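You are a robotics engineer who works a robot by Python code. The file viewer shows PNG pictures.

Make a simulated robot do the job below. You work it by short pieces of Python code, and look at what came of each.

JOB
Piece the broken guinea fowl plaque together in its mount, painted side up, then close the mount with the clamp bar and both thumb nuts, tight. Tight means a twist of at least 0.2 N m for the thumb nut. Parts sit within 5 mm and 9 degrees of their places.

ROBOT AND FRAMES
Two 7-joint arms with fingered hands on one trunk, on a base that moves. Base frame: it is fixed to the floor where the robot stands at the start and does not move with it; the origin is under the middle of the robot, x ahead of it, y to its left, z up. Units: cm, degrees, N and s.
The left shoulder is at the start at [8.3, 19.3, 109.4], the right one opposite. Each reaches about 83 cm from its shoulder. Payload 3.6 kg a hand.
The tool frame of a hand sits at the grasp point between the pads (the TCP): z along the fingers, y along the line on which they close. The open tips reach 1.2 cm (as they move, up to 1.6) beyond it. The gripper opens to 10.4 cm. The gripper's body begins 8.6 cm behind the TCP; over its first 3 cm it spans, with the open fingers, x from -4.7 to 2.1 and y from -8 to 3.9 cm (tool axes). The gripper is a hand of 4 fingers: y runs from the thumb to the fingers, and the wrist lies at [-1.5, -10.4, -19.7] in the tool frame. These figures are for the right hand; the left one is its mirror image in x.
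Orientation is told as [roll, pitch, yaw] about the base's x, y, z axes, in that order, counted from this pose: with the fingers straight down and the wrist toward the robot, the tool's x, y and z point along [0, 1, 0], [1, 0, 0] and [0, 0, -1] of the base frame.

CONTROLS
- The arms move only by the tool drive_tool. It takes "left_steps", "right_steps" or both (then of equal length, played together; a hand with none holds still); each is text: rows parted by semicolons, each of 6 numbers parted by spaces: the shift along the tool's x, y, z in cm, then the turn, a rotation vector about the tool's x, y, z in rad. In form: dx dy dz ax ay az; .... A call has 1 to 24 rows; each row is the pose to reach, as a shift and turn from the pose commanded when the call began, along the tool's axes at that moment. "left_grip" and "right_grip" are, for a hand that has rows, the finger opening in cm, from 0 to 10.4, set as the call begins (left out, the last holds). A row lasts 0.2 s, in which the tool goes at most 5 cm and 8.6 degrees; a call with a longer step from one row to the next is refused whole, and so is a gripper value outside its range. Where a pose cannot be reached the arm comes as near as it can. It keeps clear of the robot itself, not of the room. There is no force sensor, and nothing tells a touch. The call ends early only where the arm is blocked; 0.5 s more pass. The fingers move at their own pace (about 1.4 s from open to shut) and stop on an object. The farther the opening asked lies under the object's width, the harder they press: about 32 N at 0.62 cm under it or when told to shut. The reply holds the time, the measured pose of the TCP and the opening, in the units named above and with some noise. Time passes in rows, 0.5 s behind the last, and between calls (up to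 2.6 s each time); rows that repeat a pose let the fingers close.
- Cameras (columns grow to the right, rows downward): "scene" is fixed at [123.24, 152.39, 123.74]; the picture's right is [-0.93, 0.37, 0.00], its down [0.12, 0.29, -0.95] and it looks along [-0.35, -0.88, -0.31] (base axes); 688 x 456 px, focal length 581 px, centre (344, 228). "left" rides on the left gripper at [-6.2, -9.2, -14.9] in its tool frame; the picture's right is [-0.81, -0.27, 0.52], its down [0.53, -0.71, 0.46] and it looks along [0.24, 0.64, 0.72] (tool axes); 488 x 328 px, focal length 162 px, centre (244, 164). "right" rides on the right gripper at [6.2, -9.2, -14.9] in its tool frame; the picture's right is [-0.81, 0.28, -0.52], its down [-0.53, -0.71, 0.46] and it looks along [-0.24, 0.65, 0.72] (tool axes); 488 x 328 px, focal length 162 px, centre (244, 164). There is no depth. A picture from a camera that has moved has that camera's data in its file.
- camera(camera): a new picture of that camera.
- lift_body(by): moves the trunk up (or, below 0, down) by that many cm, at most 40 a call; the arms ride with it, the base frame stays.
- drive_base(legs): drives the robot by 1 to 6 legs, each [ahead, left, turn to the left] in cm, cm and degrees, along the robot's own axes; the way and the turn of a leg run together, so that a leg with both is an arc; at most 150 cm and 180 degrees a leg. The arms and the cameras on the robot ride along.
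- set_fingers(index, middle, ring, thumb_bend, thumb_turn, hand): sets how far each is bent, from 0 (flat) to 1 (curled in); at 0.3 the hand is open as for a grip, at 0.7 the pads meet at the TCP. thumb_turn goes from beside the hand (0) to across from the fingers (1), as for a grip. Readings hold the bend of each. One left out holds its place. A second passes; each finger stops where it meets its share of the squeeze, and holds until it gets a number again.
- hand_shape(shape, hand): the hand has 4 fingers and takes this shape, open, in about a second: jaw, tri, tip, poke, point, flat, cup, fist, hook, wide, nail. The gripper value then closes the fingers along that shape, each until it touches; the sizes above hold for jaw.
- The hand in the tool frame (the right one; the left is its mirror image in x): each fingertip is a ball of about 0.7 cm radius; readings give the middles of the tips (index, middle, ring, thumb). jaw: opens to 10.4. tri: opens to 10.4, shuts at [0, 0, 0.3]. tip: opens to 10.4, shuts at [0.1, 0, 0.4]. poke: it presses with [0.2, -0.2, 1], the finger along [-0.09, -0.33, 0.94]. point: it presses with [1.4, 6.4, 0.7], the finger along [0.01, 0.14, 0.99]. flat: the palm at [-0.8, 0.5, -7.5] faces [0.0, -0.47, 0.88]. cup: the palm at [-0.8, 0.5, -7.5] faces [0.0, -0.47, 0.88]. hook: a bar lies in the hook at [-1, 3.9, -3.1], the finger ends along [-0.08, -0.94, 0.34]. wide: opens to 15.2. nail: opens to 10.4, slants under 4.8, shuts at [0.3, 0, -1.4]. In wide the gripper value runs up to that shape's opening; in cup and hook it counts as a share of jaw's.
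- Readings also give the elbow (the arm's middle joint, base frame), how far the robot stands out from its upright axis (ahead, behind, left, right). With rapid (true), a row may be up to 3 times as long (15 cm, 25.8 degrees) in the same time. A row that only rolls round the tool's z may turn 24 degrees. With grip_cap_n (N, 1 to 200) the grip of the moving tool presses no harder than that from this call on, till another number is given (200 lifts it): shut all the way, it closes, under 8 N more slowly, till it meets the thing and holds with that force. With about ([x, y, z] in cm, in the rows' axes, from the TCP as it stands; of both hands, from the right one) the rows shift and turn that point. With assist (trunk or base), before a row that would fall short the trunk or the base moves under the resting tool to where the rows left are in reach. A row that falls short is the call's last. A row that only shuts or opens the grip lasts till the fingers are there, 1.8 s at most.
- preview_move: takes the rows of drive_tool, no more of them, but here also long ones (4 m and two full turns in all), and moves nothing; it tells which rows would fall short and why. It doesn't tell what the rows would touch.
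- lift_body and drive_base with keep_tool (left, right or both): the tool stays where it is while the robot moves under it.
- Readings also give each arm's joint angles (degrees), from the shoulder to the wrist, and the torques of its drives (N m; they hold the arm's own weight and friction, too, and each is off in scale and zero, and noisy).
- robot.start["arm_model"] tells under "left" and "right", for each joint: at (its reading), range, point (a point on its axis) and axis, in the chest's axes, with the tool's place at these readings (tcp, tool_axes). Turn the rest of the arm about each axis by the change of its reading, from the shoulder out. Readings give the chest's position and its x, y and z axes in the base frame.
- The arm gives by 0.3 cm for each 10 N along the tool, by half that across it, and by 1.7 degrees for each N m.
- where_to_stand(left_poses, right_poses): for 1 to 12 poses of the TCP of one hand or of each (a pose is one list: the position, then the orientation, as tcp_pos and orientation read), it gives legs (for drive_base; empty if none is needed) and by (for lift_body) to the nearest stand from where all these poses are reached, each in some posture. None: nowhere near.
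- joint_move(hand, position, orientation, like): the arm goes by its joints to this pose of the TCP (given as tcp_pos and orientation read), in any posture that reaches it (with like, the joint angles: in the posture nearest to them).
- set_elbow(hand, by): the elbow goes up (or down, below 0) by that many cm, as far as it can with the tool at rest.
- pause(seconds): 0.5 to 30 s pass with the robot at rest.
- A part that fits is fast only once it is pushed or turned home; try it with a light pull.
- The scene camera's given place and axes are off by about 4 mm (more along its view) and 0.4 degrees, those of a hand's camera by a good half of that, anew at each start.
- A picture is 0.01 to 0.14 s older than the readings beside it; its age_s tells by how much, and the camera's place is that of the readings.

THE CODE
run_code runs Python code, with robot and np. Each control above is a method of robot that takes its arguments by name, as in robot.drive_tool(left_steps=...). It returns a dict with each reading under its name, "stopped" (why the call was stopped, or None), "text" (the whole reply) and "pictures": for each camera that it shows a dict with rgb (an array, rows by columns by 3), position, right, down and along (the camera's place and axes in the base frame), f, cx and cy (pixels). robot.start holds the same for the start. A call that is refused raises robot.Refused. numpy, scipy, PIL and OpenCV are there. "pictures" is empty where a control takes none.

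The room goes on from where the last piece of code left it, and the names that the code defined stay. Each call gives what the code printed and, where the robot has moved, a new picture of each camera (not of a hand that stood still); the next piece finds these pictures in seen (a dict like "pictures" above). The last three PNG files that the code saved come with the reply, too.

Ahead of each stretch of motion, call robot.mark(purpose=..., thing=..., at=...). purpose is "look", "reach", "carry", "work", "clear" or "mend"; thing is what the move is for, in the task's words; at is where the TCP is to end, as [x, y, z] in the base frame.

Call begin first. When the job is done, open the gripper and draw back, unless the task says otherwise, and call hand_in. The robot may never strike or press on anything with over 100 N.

Request:
begin()

```text
The code runs in /workdir/runs/start0.
time: 0.0
left_tcp_pos: [40.22, 33.48, 111.15]
left_orientation: [-0.1, 0.0, -0.1]
left_opening: 10.35
left_shape: jaw
left_bend: [0.3, 0.3, 0.3, 0.3, 0.97]
left_fingertips: [[-0.64, 5.79, 0.3], [1.02, 5.88, 0.42], [2.78, 5.99, 0.03], [0.01, -5.93, 0.24]]
left_joint angles: [40.2, 98.6, 33.6, 122.2, 98.2, -89.0, 36.7]
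left_joint torques: [4.41, 8.81, 3.54, -1.65, -0.29, 0.62, -0.11]
left_elbow: [9.86, 49.68, 116.13]
right_tcp_pos: [46.82, -10.73, 103.9]
right_orientation: [0.0, -0.1, -0.1]
right_opening: 10.38
right_shape: jaw
right_bend: [0.3, 0.3, 0.3, 0.3, 0.97]
right_fingertips: [[0.6, 5.78, 0.39], [-1.1, 5.85, 0.43], [-2.81, 5.95, -0.04], [-0.06, -5.83, 0.13]]
right_joint angles: [116.5, 38.0, -51.3, 126.4, -113.7, 114.9, -108.5]
right_joint torques: [13.06, 0.78, 5.54, -1.11, -0.63, -0.18, 0.08]
right_elbow: [34.44, -36.82, 108.34]
trunk travel left (down, up): [-32.5, 21.1]
robot x, y, heading: [0.19, 0.14, -0.2]
stands out: [54.5, 27.9, 56.9, 44.2]
chest position: [6.56, -0.04, 110.47]
chest axes: [[0.8388, 0.0, -0.5444], [0.0, 1.0, 0.0], [0.5444, 0.0, 0.8388]]
at 0 s; pictures: scene, right, left
```

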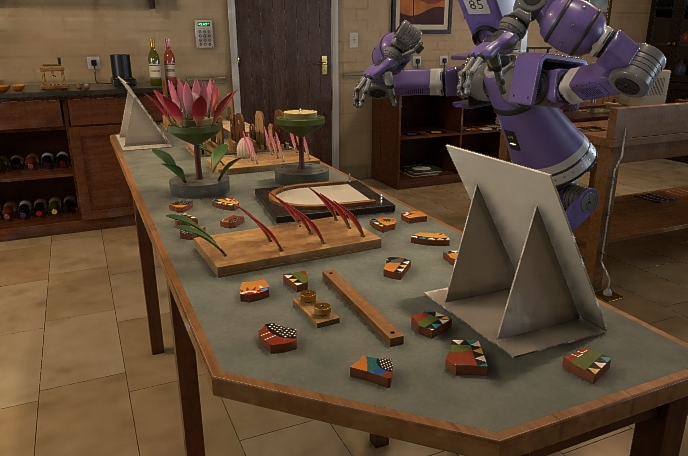

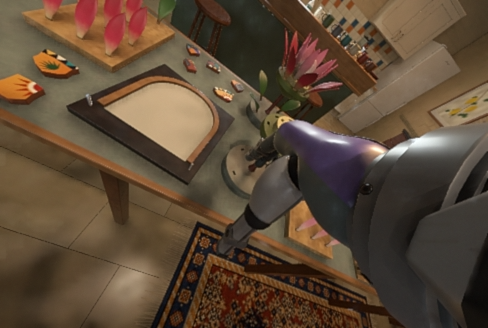

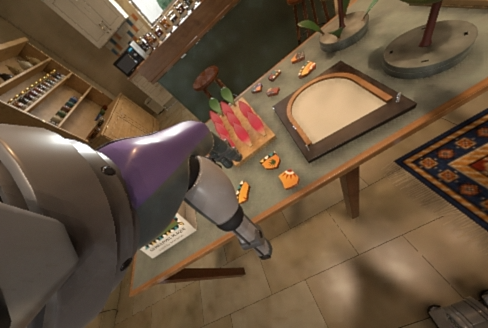

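```python
import numpy as np, cv2, os
from PIL import Image
print(robot.start.keys())
print(robot.start['text'] if 'text' in robot.start else '')
P=robot.start['pictures']
for k,v in P.items():
    print(k,{a:(b if a!='rgb' else b.shape) for a,b in v.items()})
print(robot.start['arm_model'])
def save(im,name,s=2,crop=None):
    a=im
    if crop: a=a[crop[1]:crop[3],crop[0]:crop[2]]
    a=cv2.resize(a,None,fx=s,fy=s,interpolation=cv2.INTER_CUBIC)
    Image.fromarray(a).save(name)
save(P['scene']['rgb'],'s0.png',3,(100,60,688,456))
save(P['right']['rgb'],'r0.png',3)
save(P['left']['rgb'],'l0.png',3)
print(os.getcwd())
```

```text
dict_keys(['stopped', 'text', 'time', 'left_tcp_pos', 'left_orientation', 'left_opening', 'left_shape', 'left_bend', 'left_fingertips', 'left_joint angles', 'left_joint torques', 'left_elbow', 'right_tcp_pos', 'right_orientation', 'right_opening', 'right_shape', 'right_bend', 'right_fingertips', 'right_joint angles', 'right_joint torques', 'right_elbow', 'trunk travel left (down, up)', 'robot x, y, heading', 'stands out', 'chest position', 'chest axes', 'pictures', 'arm_model'])
time: 0.0
left_tcp_pos: [40.22, 33.48, 111.15]
left_orientation: [-0.1, 0.0, -0.1]
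left_opening: 10.35
left_shape: jaw
left_bend: [0.3, 0.3, 0.3, 0.3, 0.97]
left_fingertips: [[-0.64, 5.79, 0.3], [1.02, 5.88, 0.42], [2.78, 5.99, 0.03], [0.01, -5.93, 0.24]]
left_joint angles: [40.2, 98.6, 33.6, 122.2, 98.2, -89.0, 36.7]
left_joint torques: [4.41, 8.81, 3.54, -1.65, -0.29, 0.62, -0.11]
left_elbow: [9.86, 49.68, 116.13]
right_tcp_pos: [46.82, -10.73, 103.9]
right_orientation: [0.0, -0.1, -0.1]
right_opening: 10.38
right_shape: jaw
right_bend: [0.3, 0.3, 0.3, 0.3, 0.97]
right_fingertips: [[0.6, 5.78, 0.39], [-1.1, 5.85, 0.43], [-2.81, 5.95, -0.04], [-0.06, -5.83, 0.13]]
right_joint angles: [116.5, 38.0, -51.3, 126.4, -113.7, 114.9, -108.5]
right_joint torques: [13.06, 0.78, 5.54, -1.11, -0.63, -0.18, 0.08]
right_elbow: [34.44, -36.82, 108.34]
trunk travel left (down, up): [-32.5, 21.1]
robot x, y, heading: [0.19, 0.14, -0.2]
stands out: [54.5, 27.9, 56.9, 44.2]
chest position: [6.56, -0.04, 110.47]
chest axes: [[0.8388, 0.0, -0.5444], [0.0, 1.0, 0.0], [0.5444, 0.0, 0.8388]]
scene {'position': array([123.24, 152.39, 123.74]), 'right': array([-0.9279,  0.3727,  0.    ]), 'down': array([ 0.1167,  0.2905, -0.9497]), 'along': array([-0.354 , -0.8813, -0.3131]), 'f': 580.9, 'cx': 344.0, 'cy': 228.0, 'age_s': 0.084, 'rgb': (456, 688, 3)}
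right {'position': array([ 37.61,  -4.64, 118.89]), 'right': array([ 0.2748, -0.8115,  0.5155]), 'down': array([-0.7128, -0.5318, -0.4573]), 'along': array([ 0.6453, -0.2418, -0.7247]), 'f': 161.6, 'cx': 244.0, 'cy': 164.0, 'age_s': 0.076, 'rgb': (328, 488, 3)}
left {'position': array([ 31.13,  27.34, 125.98]), 'right': array([-0.2747, -0.8105, -0.5173]), 'down': array([-0.7129,  0.5327, -0.456 ]), 'along': array([ 0.6452,  0.2435, -0.7242]), 'f': 161.6, 'cx': 244.0, 'cy': 164.0, 'age_s': 0.086, 'rgb': (328, 488, 3)}
{'left': {'at': [40.22, 98.64, 33.57, 122.23, 98.21, -88.97, 36.71], 'range': [[-66.0, 170.0], [-23.0, 147.0], [-147.0, 147.0], [2.0, 144.0], [-164.0, 164.0], [-115.0, 115.0], [-172.0, 172.0]], 'point': [[2.0, 12.46, 0.0], [2.0, 19.26, 0.0], [1.09, 28.51, 1.07], [-0.2, 49.86, 6.37], [2.69, 46.67, 15.02], [8.39, 34.97, 29.65], [13.56, 34.97, 27.77]], 'axis': [[0.0, -1.0, 0.0], [0.7636, 0.0, 0.6457], [0.097, -0.9886, -0.1147], [0.9541, 0.1252, -0.272], [-0.2914, 0.5975, -0.747], [-0.2045, -0.8018, -0.5615], [-0.9396, -0.0001, 0.3423]], 'slides': [False, False, False, False, False, False, False], 'tcp': [27.89, 33.47, 18.79], 'tool_axes': [[-0.0001, 1.0, -0.0001], [0.8388, 0.0002, 0.5444], [0.5444, -0.0001, -0.8388]]}, 'right': {'at': [116.51, 37.99, -51.33, 126.38, -113.65, 114.85, -108.5], 'range': [[-66.0, 170.0], [-23.0, 147.0], [-147.0, 147.0], [2.0, 144.0], [-164.0, 164.0], [-115.0, 115.0], [-172.0, 172.0]], 'point': [[2.0, -12.46, 0.0], [2.0, -19.26, 0.0], [8.6, -25.02, 3.29], [24.44, -36.67, 13.23], [23.63, -29.12, 19.21], [17.82, -12.27, 27.33], [22.99, -12.27, 25.45]], 'axis': [[0.0, -1.0, 0.0], [0.4464, 0.0, -0.8948], [0.7052, -0.6156, 0.3518], [-0.6927, -0.4925, 0.5269], [-0.2967, 0.8605, 0.4142], [-0.3243, 0.3172, -0.8912], [0.9397, 0.0001, -0.3419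]], 'slides': [False, False, False, False, False, False, False], 'tcp': [37.32, -10.77, 16.48], 'tool_axes': [[-0.0002, 1.0, -0.0001], [0.8386, 0.0002, 0.5448], [0.5448, 0.0, -0.8386]]}}
/workdir/runs/start0
at 0 s; pictures: s0.png, r0.png, l0.png
```

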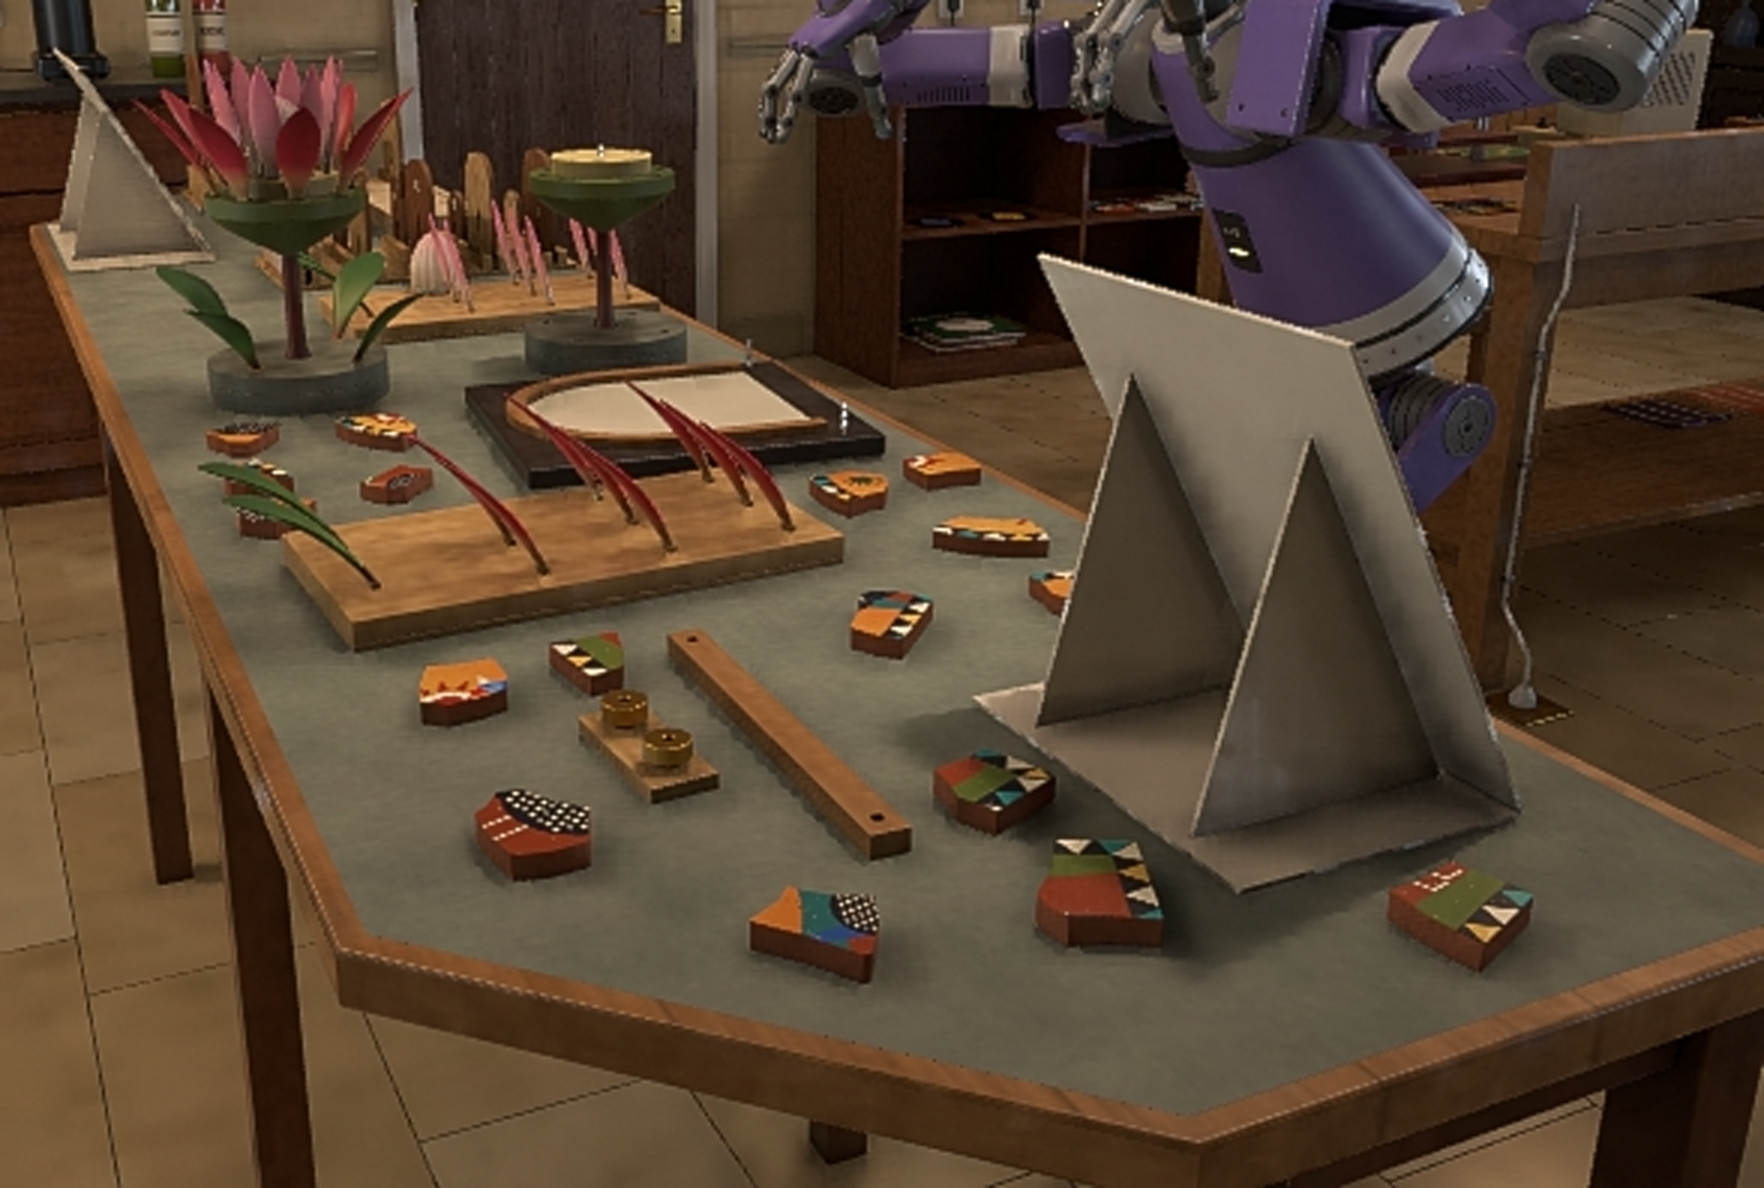

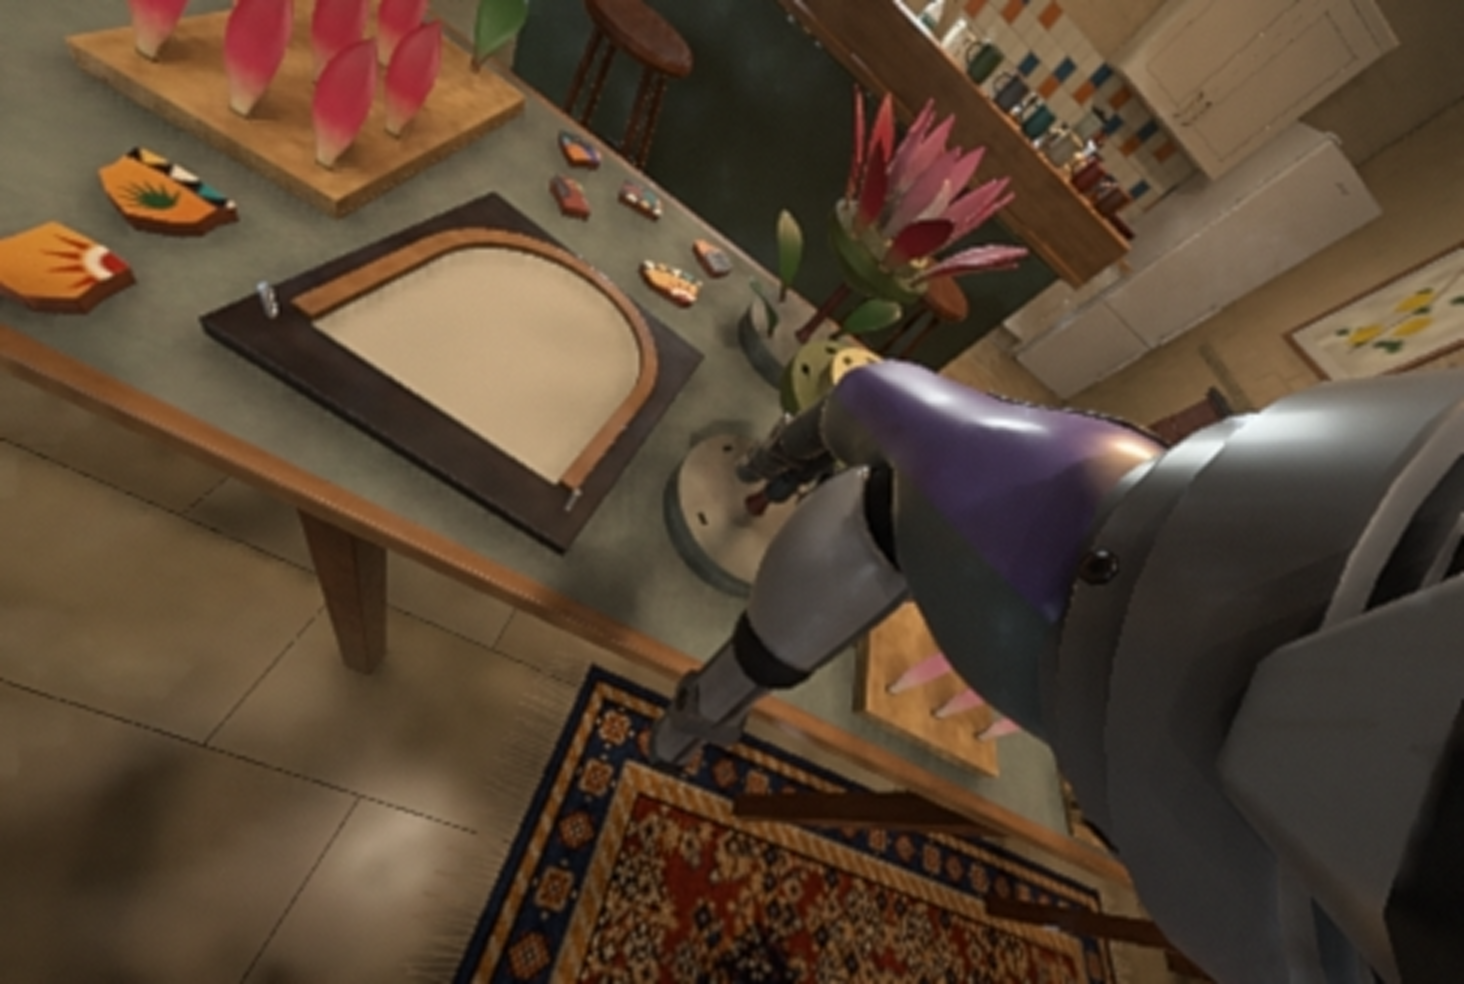

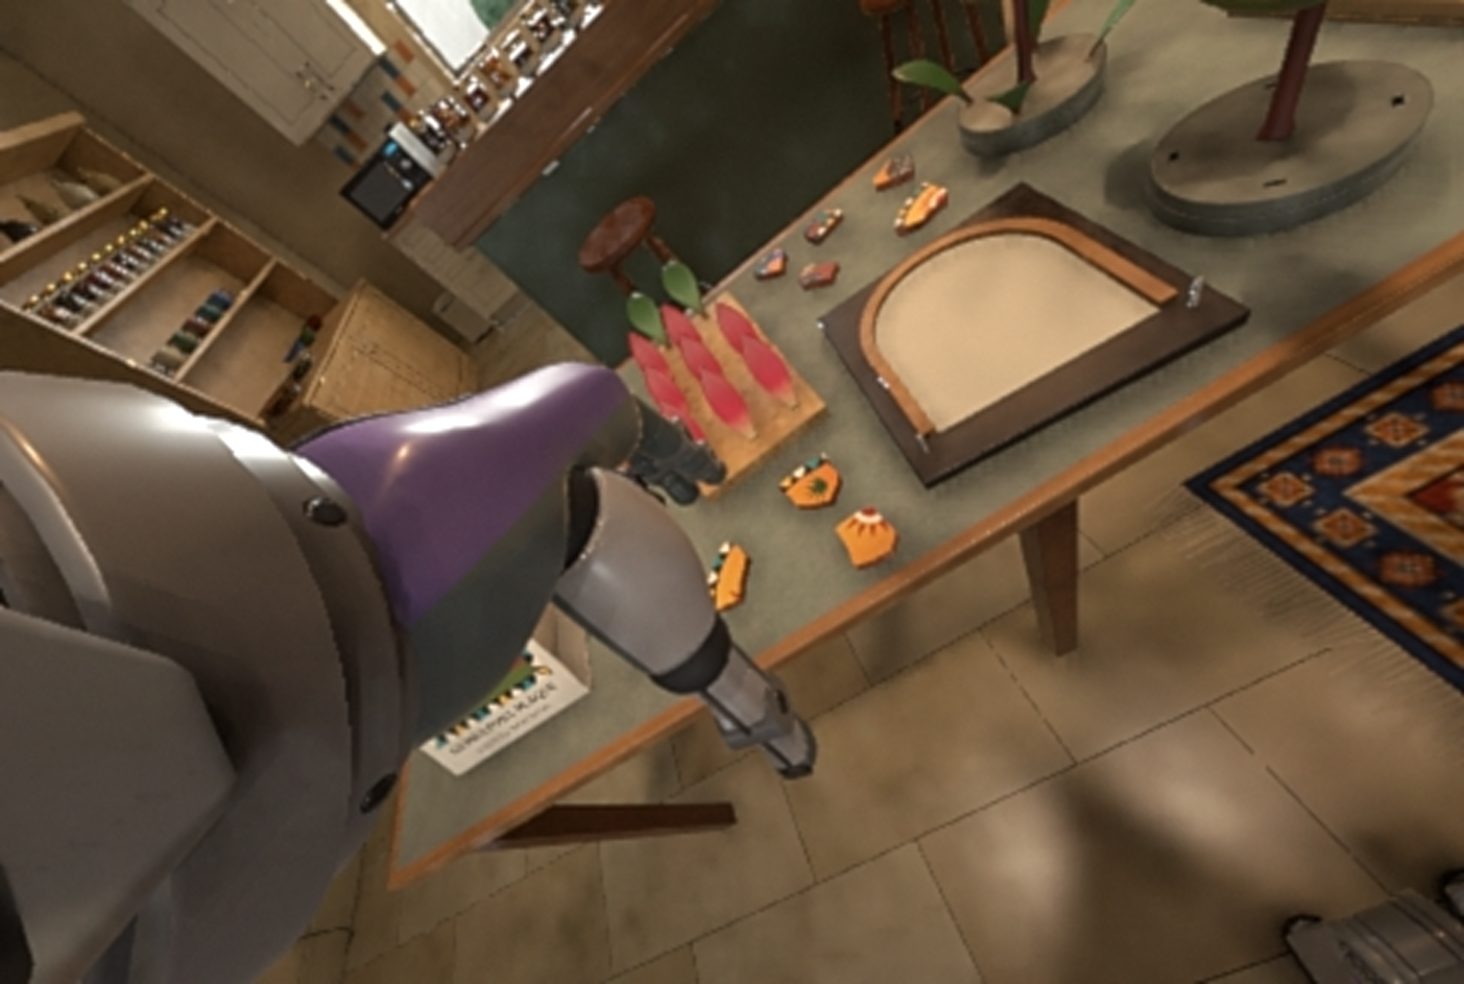

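```python
def ray(p,u,v):
    d=p['along']+p['right']*(u-p['cx'])/p['f']+p['down']*(v-p['cy'])/p['f']
    return np.array(p['position'],float),d/np.linalg.norm(d)
def onz(p,u,v,z):
    o,d=ray(p,u,v); return o+d*(z-o[2])/d[2]
def proj(p,X):
    X=np.asarray(X,float)-p['position']
    zz=X@p['along']
    return np.stack([p['cx']+p['f']*(X@p['right'])/zz,p['cy']+p['f']*(X@p['down'])/zz],-1)
def tri(obs):
    A=np.zeros((3,3));b=np.zeros(3)
    for p,u,v in obs:
        o,d=ray(p,u,v);M=np.eye(3)-np.outer(d,d);A+=M;b+=M@o
    X=np.linalg.solve(A,b)
    return X,[np.round(proj(p,X)-[u,v],1) for p,u,v in obs]
S0,R0,L0=P['scene'],P['right'],P['left']
s=lambda u,v:(S0,100+u/3,60+v/3)
r=lambda u,v:(R0,u/3,v/3)
l=lambda u,v:(L0,u/3,v/3)
np.set_printoptions(precision=2,suppress=True,linewidth=160)
print('near left top',tri([s(885,435),r(202,320),l(926,484)]))
print('near right top',tri([s(770,362),r(562,549),l(1249,313)]))
print('far left top',tri([s(527,473),r(495,193),l(820,325)]))
print('far right top',tri([s(466,388),r(703,354),l(1023,183)]))
print('stud L top',tri([s(844,403),r(262,285),l(920,437)]))
print('stud R top',tri([s(749,341),r(577,490),l(1200,278)]))
print('board corner',tri([s(843,535),r(336,200),l(826,405)]))
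```

```text
near left top (array([57.09, 22.88, 82.14]), [array([-0.4,  0.5]), array([-1.7, -0.8]), array([ 0.6, -0.4])])
near right top (array([55.6 , -5.33, 82.08]), [array([0.5, 0.6]), array([ 0. , -0.6]), array([ 0.9, -0.8])])
far left top (array([88.25, 21.24, 81.68]), [array([0.8, 1.1]), array([-0.5,  0.3]), array([-0.2, -1.3])])
far right top (array([86.52, -7.13, 82.05]), [array([0.2, 0.2]), array([-0. ,  0.2]), array([-0.2, -0.3])])
stud L top (array([60.19, 21.05, 84.92]), [array([-0.4,  0.3]), array([-0.9, -0.7]), array([ 0.5, -0. ])])
stud R top (array([58.87, -3.74, 85.07]), [array([-0.5, -0. ]), array([-0.7, -0.1]), array([ 0.6, -0.2])])
board corner (array([70.64, 28.7 , 80.77]), [array([-25.8, -15.5]), array([-16.8,   3.1]), array([ 0.2, 10.2])])
at 0 s; pictures: none, as the robot has not moved
```

```python
def grab(cam,n=4):
    ims=[];p=None;ps=[]
    for i in range(n):
        p=robot.camera(camera=cam)['pictures'][cam]; ims.append(p['rgb'].astype(np.float32)); ps.append(p)
    q=dict(p); q['rgb']=np.clip(np.mean(ims,0)+.5,0,255).astype(np.uint8); q['f32']=np.mean(ims,0)
    for k in('position','right','down','along'):
        q[k]=np.mean([np.array(a[k]) for a in ps],0)
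    return q
t=robot.camera(camera='scene'); print(t['text'], t.keys())
S1=grab('scene',8)
def ortho(p,z,x0,x1,y0,y1,res=10,grid=0,gain=1):
    # image: up=+x, left=+y
    xs=np.arange(x1,x0,-1/res);ys=np.arange(y1,y0,-1/res)
    X,Y=np.meshgrid(xs,ys,indexing='ij')
    W=np.stack([X,Y,np.full_like(X,z)],-1)
    uv=proj(p,W).astype(np.float32)-0.5
    bad=((W-p['position'])@p['along'])<=0
    uv[bad]=-100
    src=p.get('f32',p['rgb'].astype(np.float32))
    im=np.clip(cv2.remap(src,uv[...,0],uv[...,1],cv2.INTER_CUBIC)*gain,0,255).astype(np.uint8)
    if grid:
        im=im.copy()
        for x in np.arange(np.ceil(x0/grid)*grid,x1,grid):
            r_=int(round((x1-x)*res)); cv2.line(im,(0,r_),(14,r_),(255,255,0),1); cv2.putText(im,'%g'%x,(16,r_+4),0,.45,(255,255,0),1)
            for y in np.arange(np.ceil(y0/grid)*grid,y1,grid):
                cv2.circle(im,(int(round((y1-y)*res)),r_),1,(0,255,255),-1)
        for y in np.arange(np.ceil(y0/grid)*grid,y1,grid):
            c=int(round((y1-y)*res)); cv2.line(im,(c,0),(c,12),(255,255,0),1); cv2.putText(im,'%g'%y,(c-8,26),0,.45,(255,255,0),1)
    return im
def put(im,name): Image.fromarray(im).save(name)
put(ortho(S1,81.5,40,120,-30,115,11,10,1.3),'o1.png')
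save(S1['rgb'],'s1.png',4,(220,240,640,400))
print(t['time'] if 'time' in t else '', robot.camera(camera='scene').get('time'))
```

```text
taken dict_keys(['stopped', 'text', 'taken', 'pictures'])
 None
at 0 s; pictures: o1.png, s1.png
```

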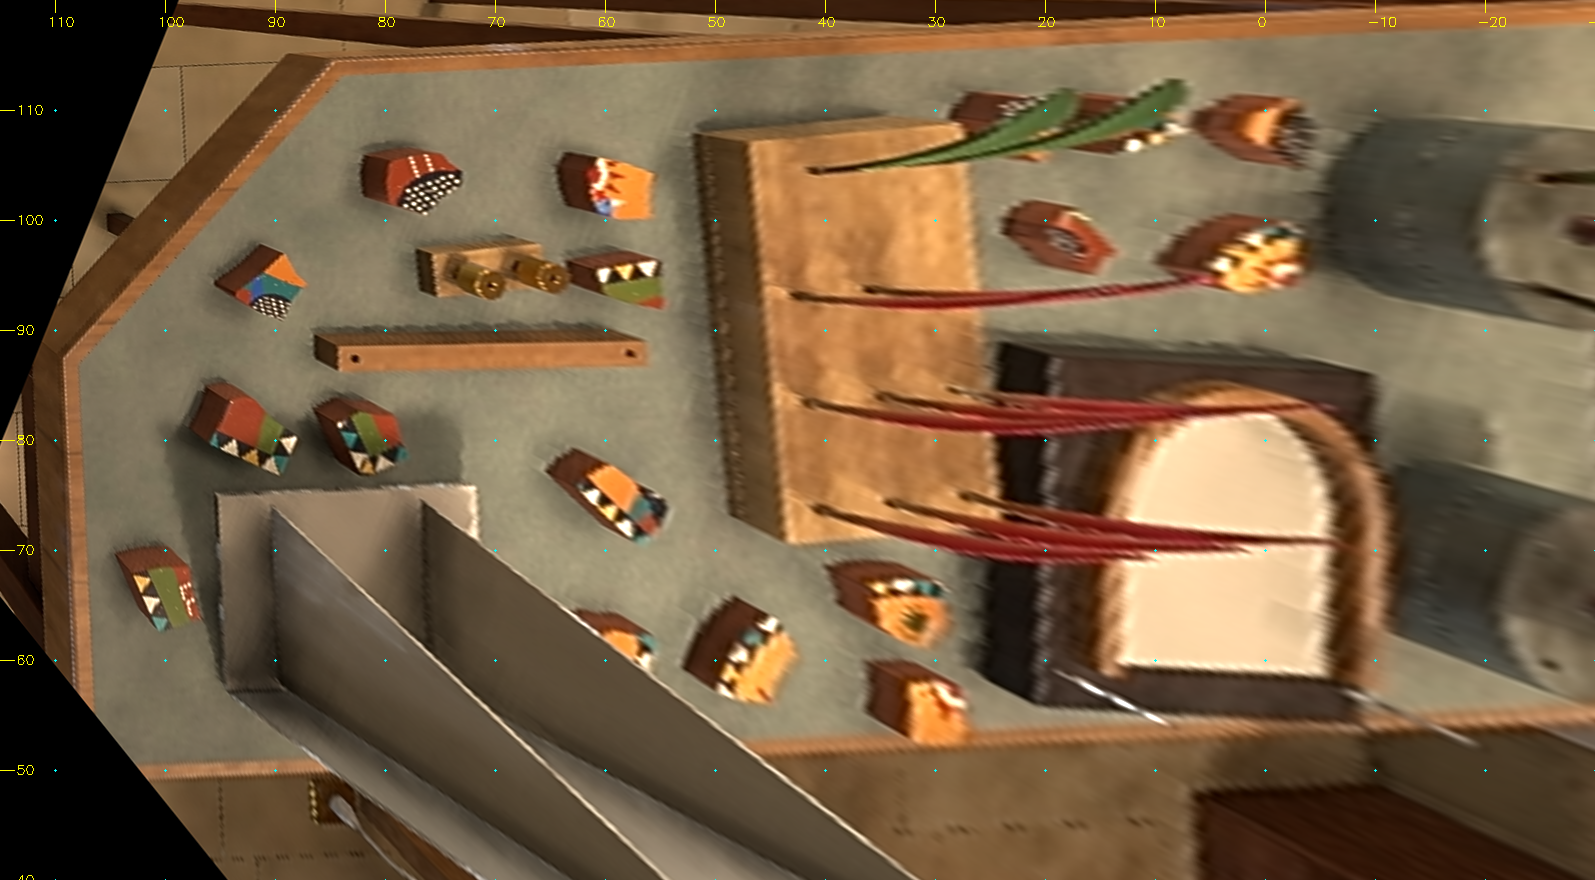

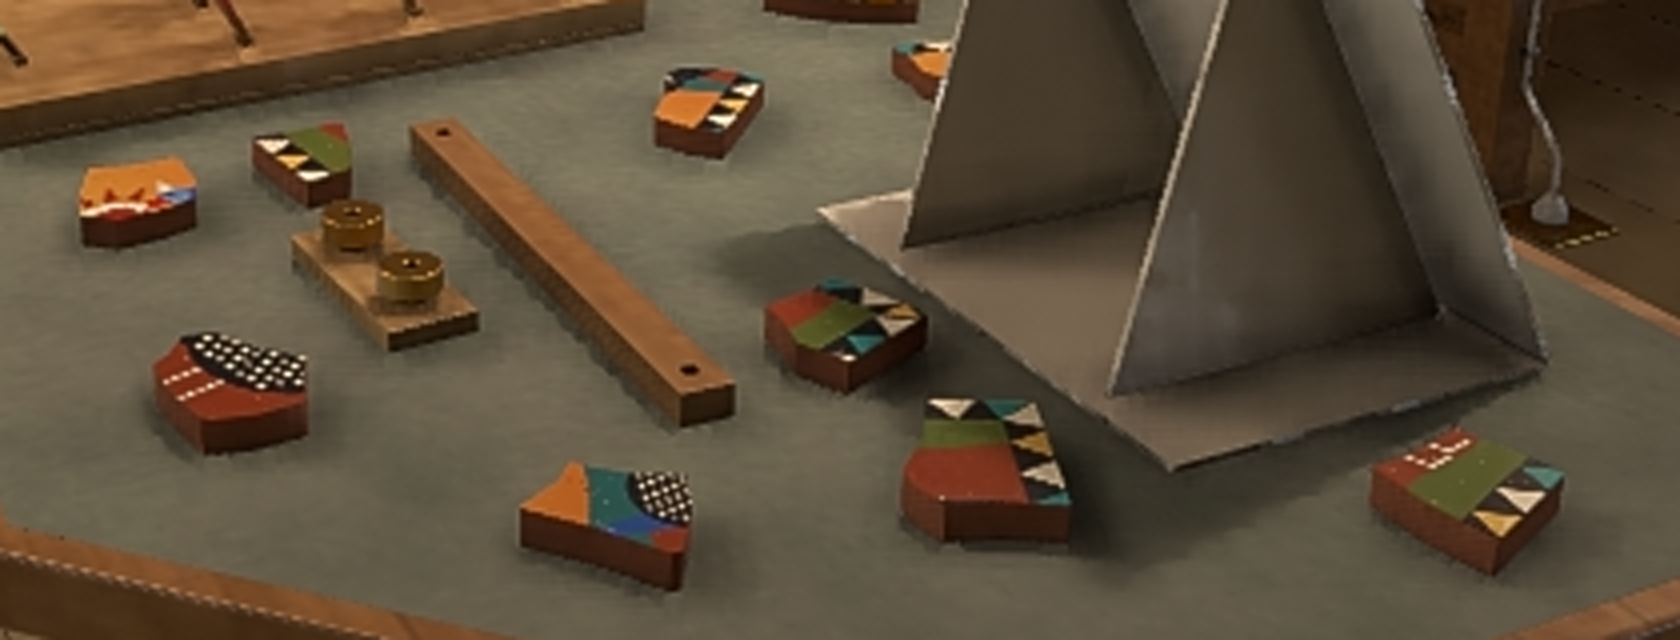

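```python
for nm,lp,rp in [('far-left',[[108,20,81.5,0,0,0]],None),('far right',None,[[108,-1,81.5,0,0,0]]),('left 94,90',[[94,90,81.5,0,0,0]],None),('left 103,77',[[103,77,81.5,0,0,0]],None),('66,99',[[66,99,81.5,0,0,0]],None),
   ('mount',[[80,8,84,0,0,0],[62,8,84,0,0,0]],None),('mount+far',[[80,8,84,0,0,0],[62,8,84,0,0,0],[108,20,81.5,0,0,0]],None),
   ('mount+left',[[80,8,84,0,0,-30],[62,8,84,0,0,-30],[94,90,81.5,0,0,30]],None)]:
    kw={}
    if lp: kw['left_poses']=lp
    if rp: kw['right_poses']=rp
    try: print(nm, robot.where_to_stand(**kw)['text'])
    except Exception as e: print(nm,'ERR',e)
print(onz(L0,1300/3,925/3,10),onz(L0,1300/3,925/3,20),onz(L0,1065/3,655/3,0),onz(R0,365/3,670/3,0))
save(S1['rgb'],'s1.png',4,(400,0,688,300))
```

```text
far-left legs: [[45.0, -22.5, 0.0], [0.0, 0.0, -15.0]]
by: 0.0
far right legs: [[37.5, -15.0, 0.0], [0.0, 0.0, 30.0]]
by: -10.0
left 94,90 legs: [[37.5, 45.0, 0.0]]
by: 0.0
left 103,77 legs: [[37.5, 45.0, 0.0]]
by: -10.0
66,99 legs: [[30.0, 37.5, 0.0]]
by: 0.0
mount legs: [[15.0, 0.0, 0.0]]
by: 0.0
mount+far legs: [[45.0, -30.0, 0.0], [0.0, 0.0, -15.0]]
by: 0.0
mount+left legs: [[30.0, 45.0, 0.0], [0.0, 0.0, -30.0]]
by: 0.0
[10.21 11.97 10.  ] [12.02 13.29 20.  ] [53.29 13.64  0.  ] [53.88 11.79  0.  ]
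at 0 s; pictures: scene, s1.png
```

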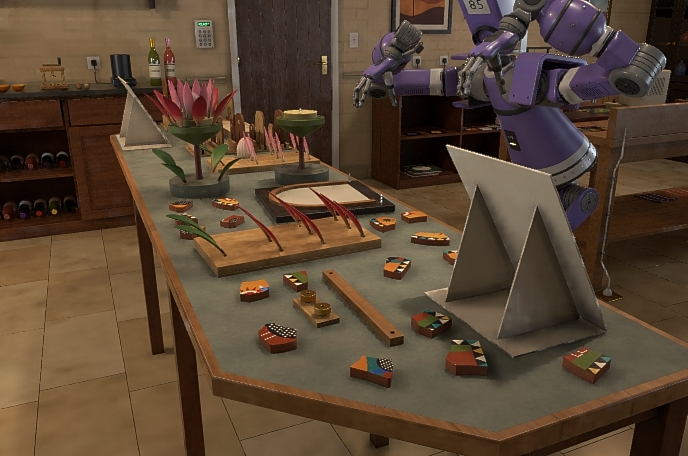

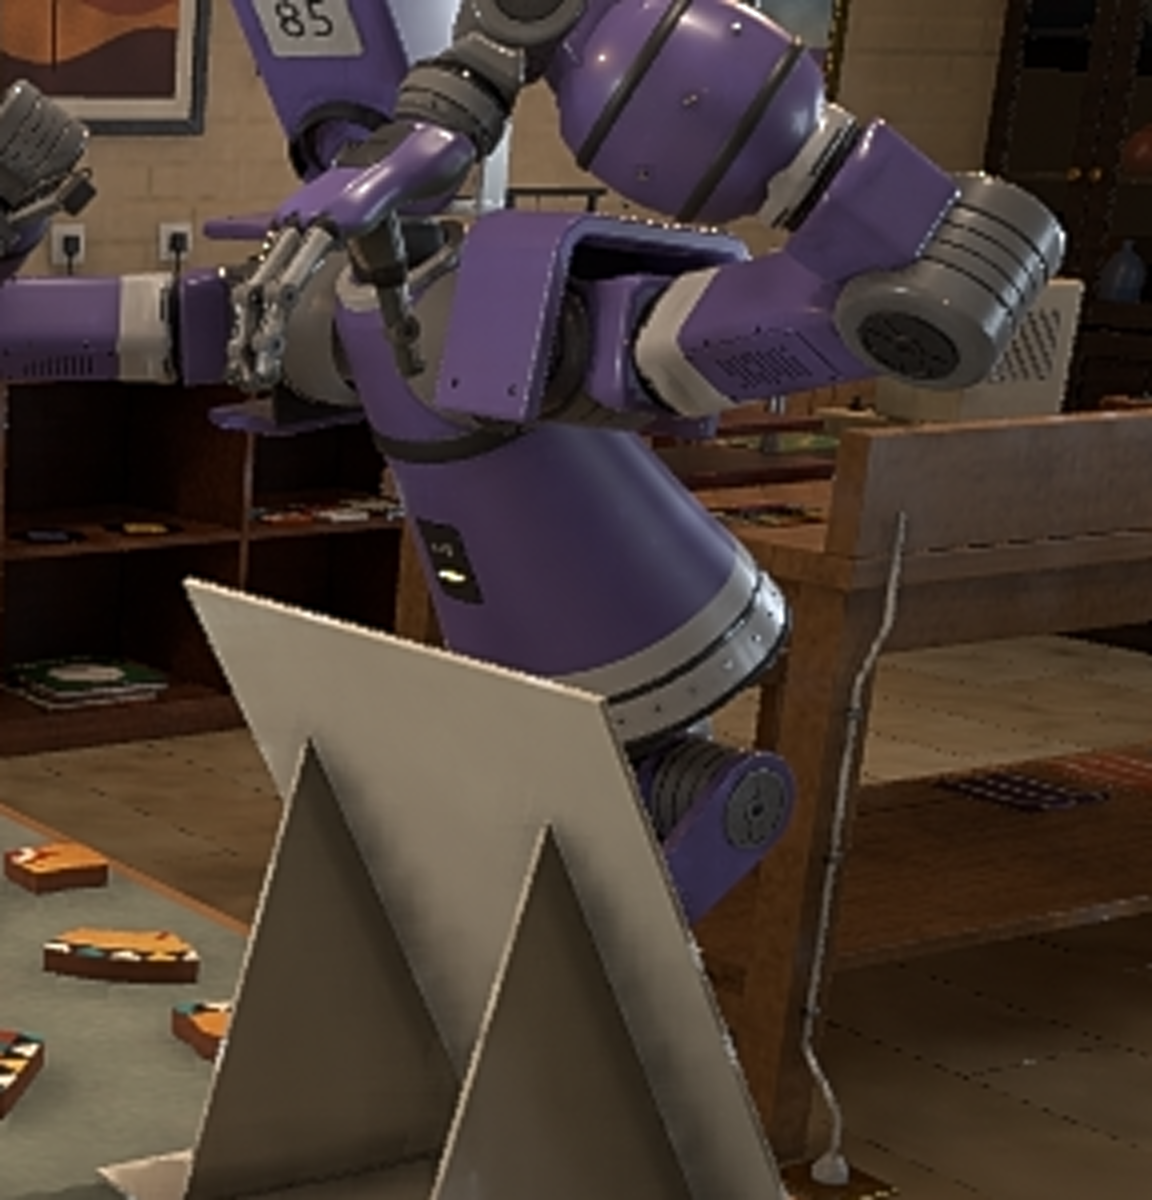

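```python
from scipy.spatial.transform import Rotation as Rot
from scipy.optimize import least_squares
R_DOWN=np.array([[0,1,0],[1,0,0],[0,0,-1]],float).T
def rpy2R(o): return Rot.from_euler('xyz',o,degrees=True).as_matrix()@R_DOWN
def R2rpy(R): return Rot.from_matrix(R@R_DOWN.T).as_euler('xyz',degrees=True)
AM=robot.start['arm_model']
def rodr(a,t):
    K=np.array([[0,-a[2],a[1]],[a[2],0,-a[0]],[-a[1],a[0],0]]); return np.eye(3)+np.sin(t)*K+(1-np.cos(t))*K@K
MOD={h:dict(at=np.array(m['at']),rng=np.array(m['range']),pt=np.array(m['point']),ax=np.array(m['axis'])/np.linalg.norm(m['axis'],axis=1)[:,None],tcp=np.array(m['tcp']),R=np.array(m['tool_axes']).T) for h,m in AM.items()}
def fk(h,q,full=False):
    m=MOD[h];R=np.eye(3);t=np.zeros(3);pts=[];axs=[]
    for i in range(7):
        pts.append(R@m['pt'][i]+t);axs.append(R@m['ax'][i])
        Ri=rodr(m['ax'][i],np.radians(q[i]-m['at'][i]))
        t=t+R@(m['pt'][i]-Ri@m['pt'][i]);R=R@Ri
    if full: return R@m['tcp']+t,R@m['R'],np.array(pts),np.array(axs)
    return R@m['tcp']+t,R@m['R']
def ik(h,p,R,q0,iters=60,margin=3):
    m=MOD[h];q=np.array(q0,float);lo=m['rng'][:,0]+margin;hi=m['rng'][:,1]-margin
    q=np.clip(q,lo,hi)
    for it in range(iters):
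        pp,RR,pts,axs=fk(h,q,True)
        e=np.r_[p-pp,20*Rot.from_matrix(R@RR.T).as_rotvec()]
        if np.linalg.norm(e)<0.02: break
        J=np.r_[np.cross(axs,pp-pts).T,20*axs.T]
        free=np.ones(7,bool)
        for k in range(3):
            Jf=J*free
            dq=np.degrees(Jf.T@np.linalg.solve(Jf@Jf.T+1.0*np.eye(6),e))
            bl=((q<=lo+1e-6)&(dq<0))|((q>=hi-1e-6)&(dq>0))
            if not bl.any(): break
            free&=~bl
        mx=np.abs(dq).max()
        if mx>15: dq*=15/mx
        q=np.clip(q+dq,lo,hi)
    return q,np.linalg.norm(e)
print('card bottom',onz(L0,457/3,775/3,80.5),onz(L0,589/3,692/3,80.5), onz(*s(1520,810),80.3),onz(*s(1240,890),80.3),onz(*s(975,698),80.3))
for y in (70,72,74): 
    o,d=ray(*s(1040,255)); print(o+d*(y-o[1])/d[1])
for y in (93,95,97): 
    o,d=ray(*s(1355,347)); print(o+d*(y-o[1])/d[1])
print('petal tips',tri([s(628,385),r(371,40),l(718,303)]), tri([s(512,400),r(437,22),l(720,303)]))
print('stand top',tri([s(601,150),r(848,362)]),'protea tip',tri([s(412,88),r(858,90)]))
print('board',tri([s(843,535),r(336,200),l(826,405)]),onz(*r(336,200),82),onz(*l(826,405),82),onz(*r(70,38),82),onz(*r(523,93),82),onz(*s(843,535),82),onz(*s(353,622),82))
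put(np.hstack([ortho(R0,81.5,45,120,-30,60,9,10,1.2),ortho(L0,81.5,45,120,-30,60,9,10,1.0)]),'o2.png')
```

```text
card bottom [56.24 93.52 80.5 ] [57.   69.38 80.5 ] [55.07 92.48 80.3 ] [73.56 93.61 80.3 ] [74.45 69.73 80.3 ]
[ 71.83  70.   106.68]
[ 73.08  72.   107.1 ]
[ 74.33  74.   107.51]
[ 69.83  93.   106.29]
[ 71.63  95.   106.87]
[ 73.43  97.   107.46]
petal tips (array([83.92, 31.05, 92.33]), [array([-4.2, -4.8]), array([ 0.9, -8.3]), array([4.4, 7.7])]) (array([92.04, 31.09, 91.02]), [array([-0.3, -0.7]), array([-0. ,  0.7]), array([-0.2,  0.2])])
stand top (array([ 69.71, -15.14, 102.45]), [array([0.9, 1.7]), array([ 2.1, -1.6])]) protea tip (array([ 90.55,  -5.12, 110.36]), [array([0.1, 0.1]), array([ 0.1, -0.1])])
board (array([70.64, 28.7 , 80.77]), [array([-25.8, -15.5]), array([-16.8,   3.1]), array([ 0.2, 10.2])]) [73.64 26.78 82.  ] [73.76 26.79 82.  ] [72.18 45.67 82.  ] [109.6   30.64  82.  ] [71.25 44.57 82.  ] [107.28  48.13  82.  ]
at 0 s; pictures: o2.png
```

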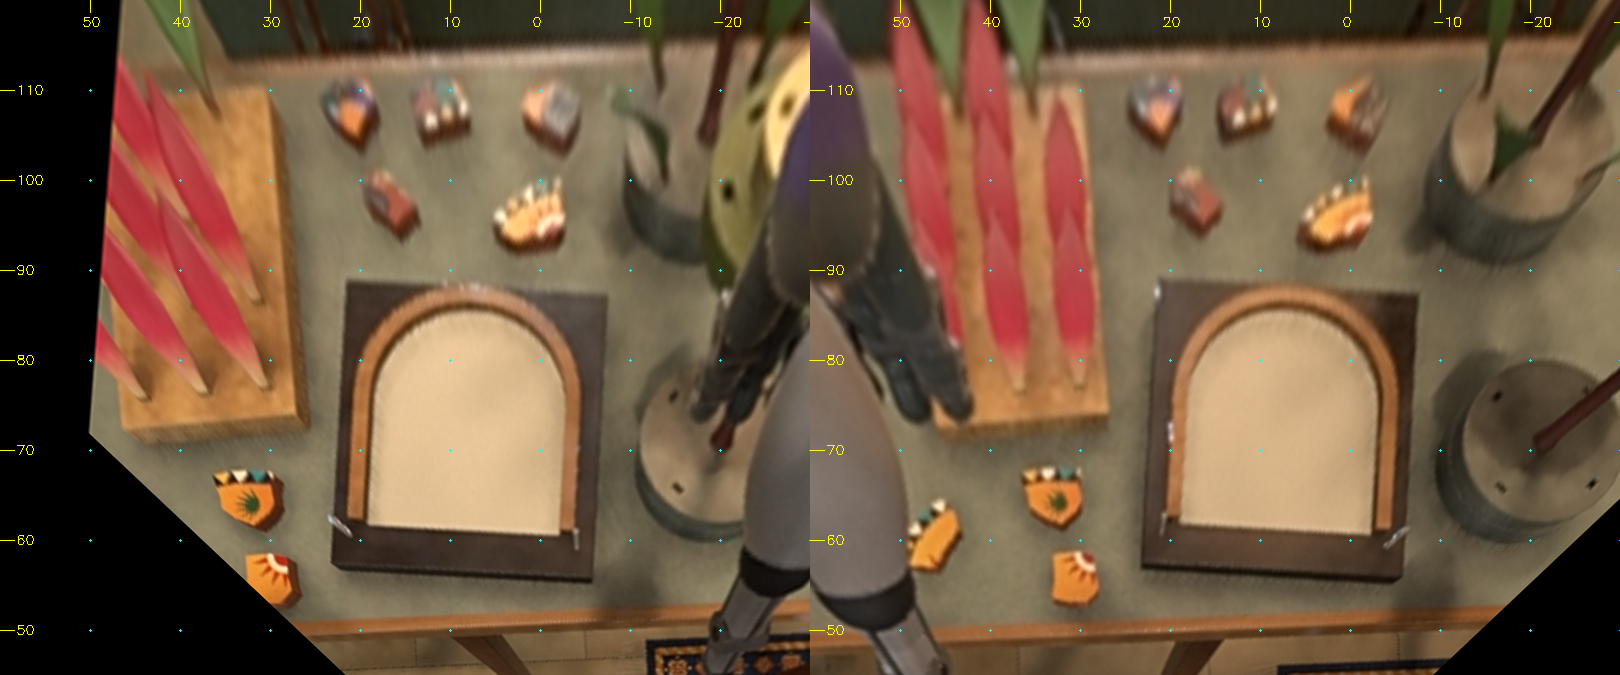

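```python
CH_P=np.array(robot.start['chest position']); CH_R=np.array(robot.start['chest axes']).T
def chest_at(b,cp=None,cr=None):
    cp=CH_P if cp is None else cp; cr=CH_R if cr is None else cr
    Rz=Rot.from_euler('z',b[2],degrees=True).as_matrix()
    return Rz@cp+np.array([b[0],b[1],0]),Rz@cr
rng=np.random.default_rng(0)
def ikw(h,p,R,ch,seeds=None,n=6):
    cp,cr=ch; pl=cr.T@(np.asarray(p,float)-cp); Rl=cr.T@R
    best=None
    S=list(seeds) if seeds is not None else []
    S+=[rng.uniform(MOD[h]['rng'][:,0],MOD[h]['rng'][:,1]) for _ in range(n)]
    for q0 in S:
        q,e=ik(h,pl,Rl,q0)
        if e<0.1: return q,e
        if best is None or e<best[1]: best=(q,e)
    return best
import time
t0=time.time()
ch=chest_at((0,0,0))
sh=np.array([8.3,19.3])
for d in [(30,-40),(30,-20),(35,0),(45,-40),(45,-20),(45,0),(45,30),(55,-20),(55,0),(55,30),(65,0),(68,0)]:
    row=''
    q=MOD['left']['at']
    for yaw in range(-180,181,15):
        qq,e=ikw('left',[*(sh+d),82],rpy2R([0,0,yaw]),ch,[q,MOD['left']['at']],2)
        row+=('0' if yaw==0 else '#') if e<0.1 else '.'
        if e<.1:q=qq
    print('%10s'%str(d),row)
print(time.time()-t0)
```

```text
(30, -40) .###########0#...........
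 (30, -20) ############0###..#######
   (35, 0) ############0#####...####
 (45, -40) .....#######0#...........
 (45, -20) ############0########.###
   (45, 0) ############0####..######
  (45, 30) .......#####0##########..
 (55, -20) ......####.#0#####.......
   (55, 0) .......#####0########....
  (55, 30) ..........##0#######.....
   (65, 0) .........###0####........
   (68, 0) ...........#0##..........
28.228891849517822
at 0 s; pictures: none, as the robot has not moved
```

```python
for i in range(5):
    p=robot.camera(camera='left')['pictures']['left']; print(p['position'],np.array(p['along'])*100,p['age_s'],p['rgb'].astype(float).mean())
a=robot.camera(camera='left')['pictures']['left']['rgb'].astype(float);b=robot.camera(camera='left')['pictures']['left']['rgb'].astype(float)
print('noise',(a-b).std())
t=robot.preview_move(left_steps='10 10 5 0 0 0;30 10 15 0 0 -0.5'); print(t)
print(onz(L0,735/3,815/3,0),onz(R0,735/3,805/3,0))
print([m for m in dir(robot) if not m.startswith('_')])
```

```text
[ 31.13  27.34 125.98] [ 64.52  24.35 -72.42] 0.086 78.34092612954818
[ 31.13  27.34 125.98] [ 64.52  24.35 -72.42] 0.086 74.83641543382647
[ 31.13  27.34 125.98] [ 64.52  24.35 -72.42] 0.086 75.46116761628682
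[ 31.13  27.34 125.98] [ 64.52  24.35 -72.42] 0.086 70.80579226642676
[ 31.13  27.34 125.98] [ 64.52  24.35 -72.42] 0.086 76.47180086298813
noise 1.1451049786826135
{'stopped': None, 'text': 'every row is in reach\nleft fingertips at the last pose, as now bent (base frame): [[55.6, 65.7, 95.8], [54.9, 67.3, 95.7], [54.1, 68.8, 96.1], [45.0, 60.6, 95.9]]', 'every row is in reach': '', 'left fingertips at the last pose, as now bent (base frame)': [[55.6, 65.7, 95.8], [54.9, 67.3, 95.7], [54.1, 68.8, 96.1], [45.0, 60.6, 95.9]], 'pictures': {}}
[51.72 99.83  0.  ] [ 59.45 -73.65   0.  ]
['Refused', 'start']
at 0 s; pictures: scene
```

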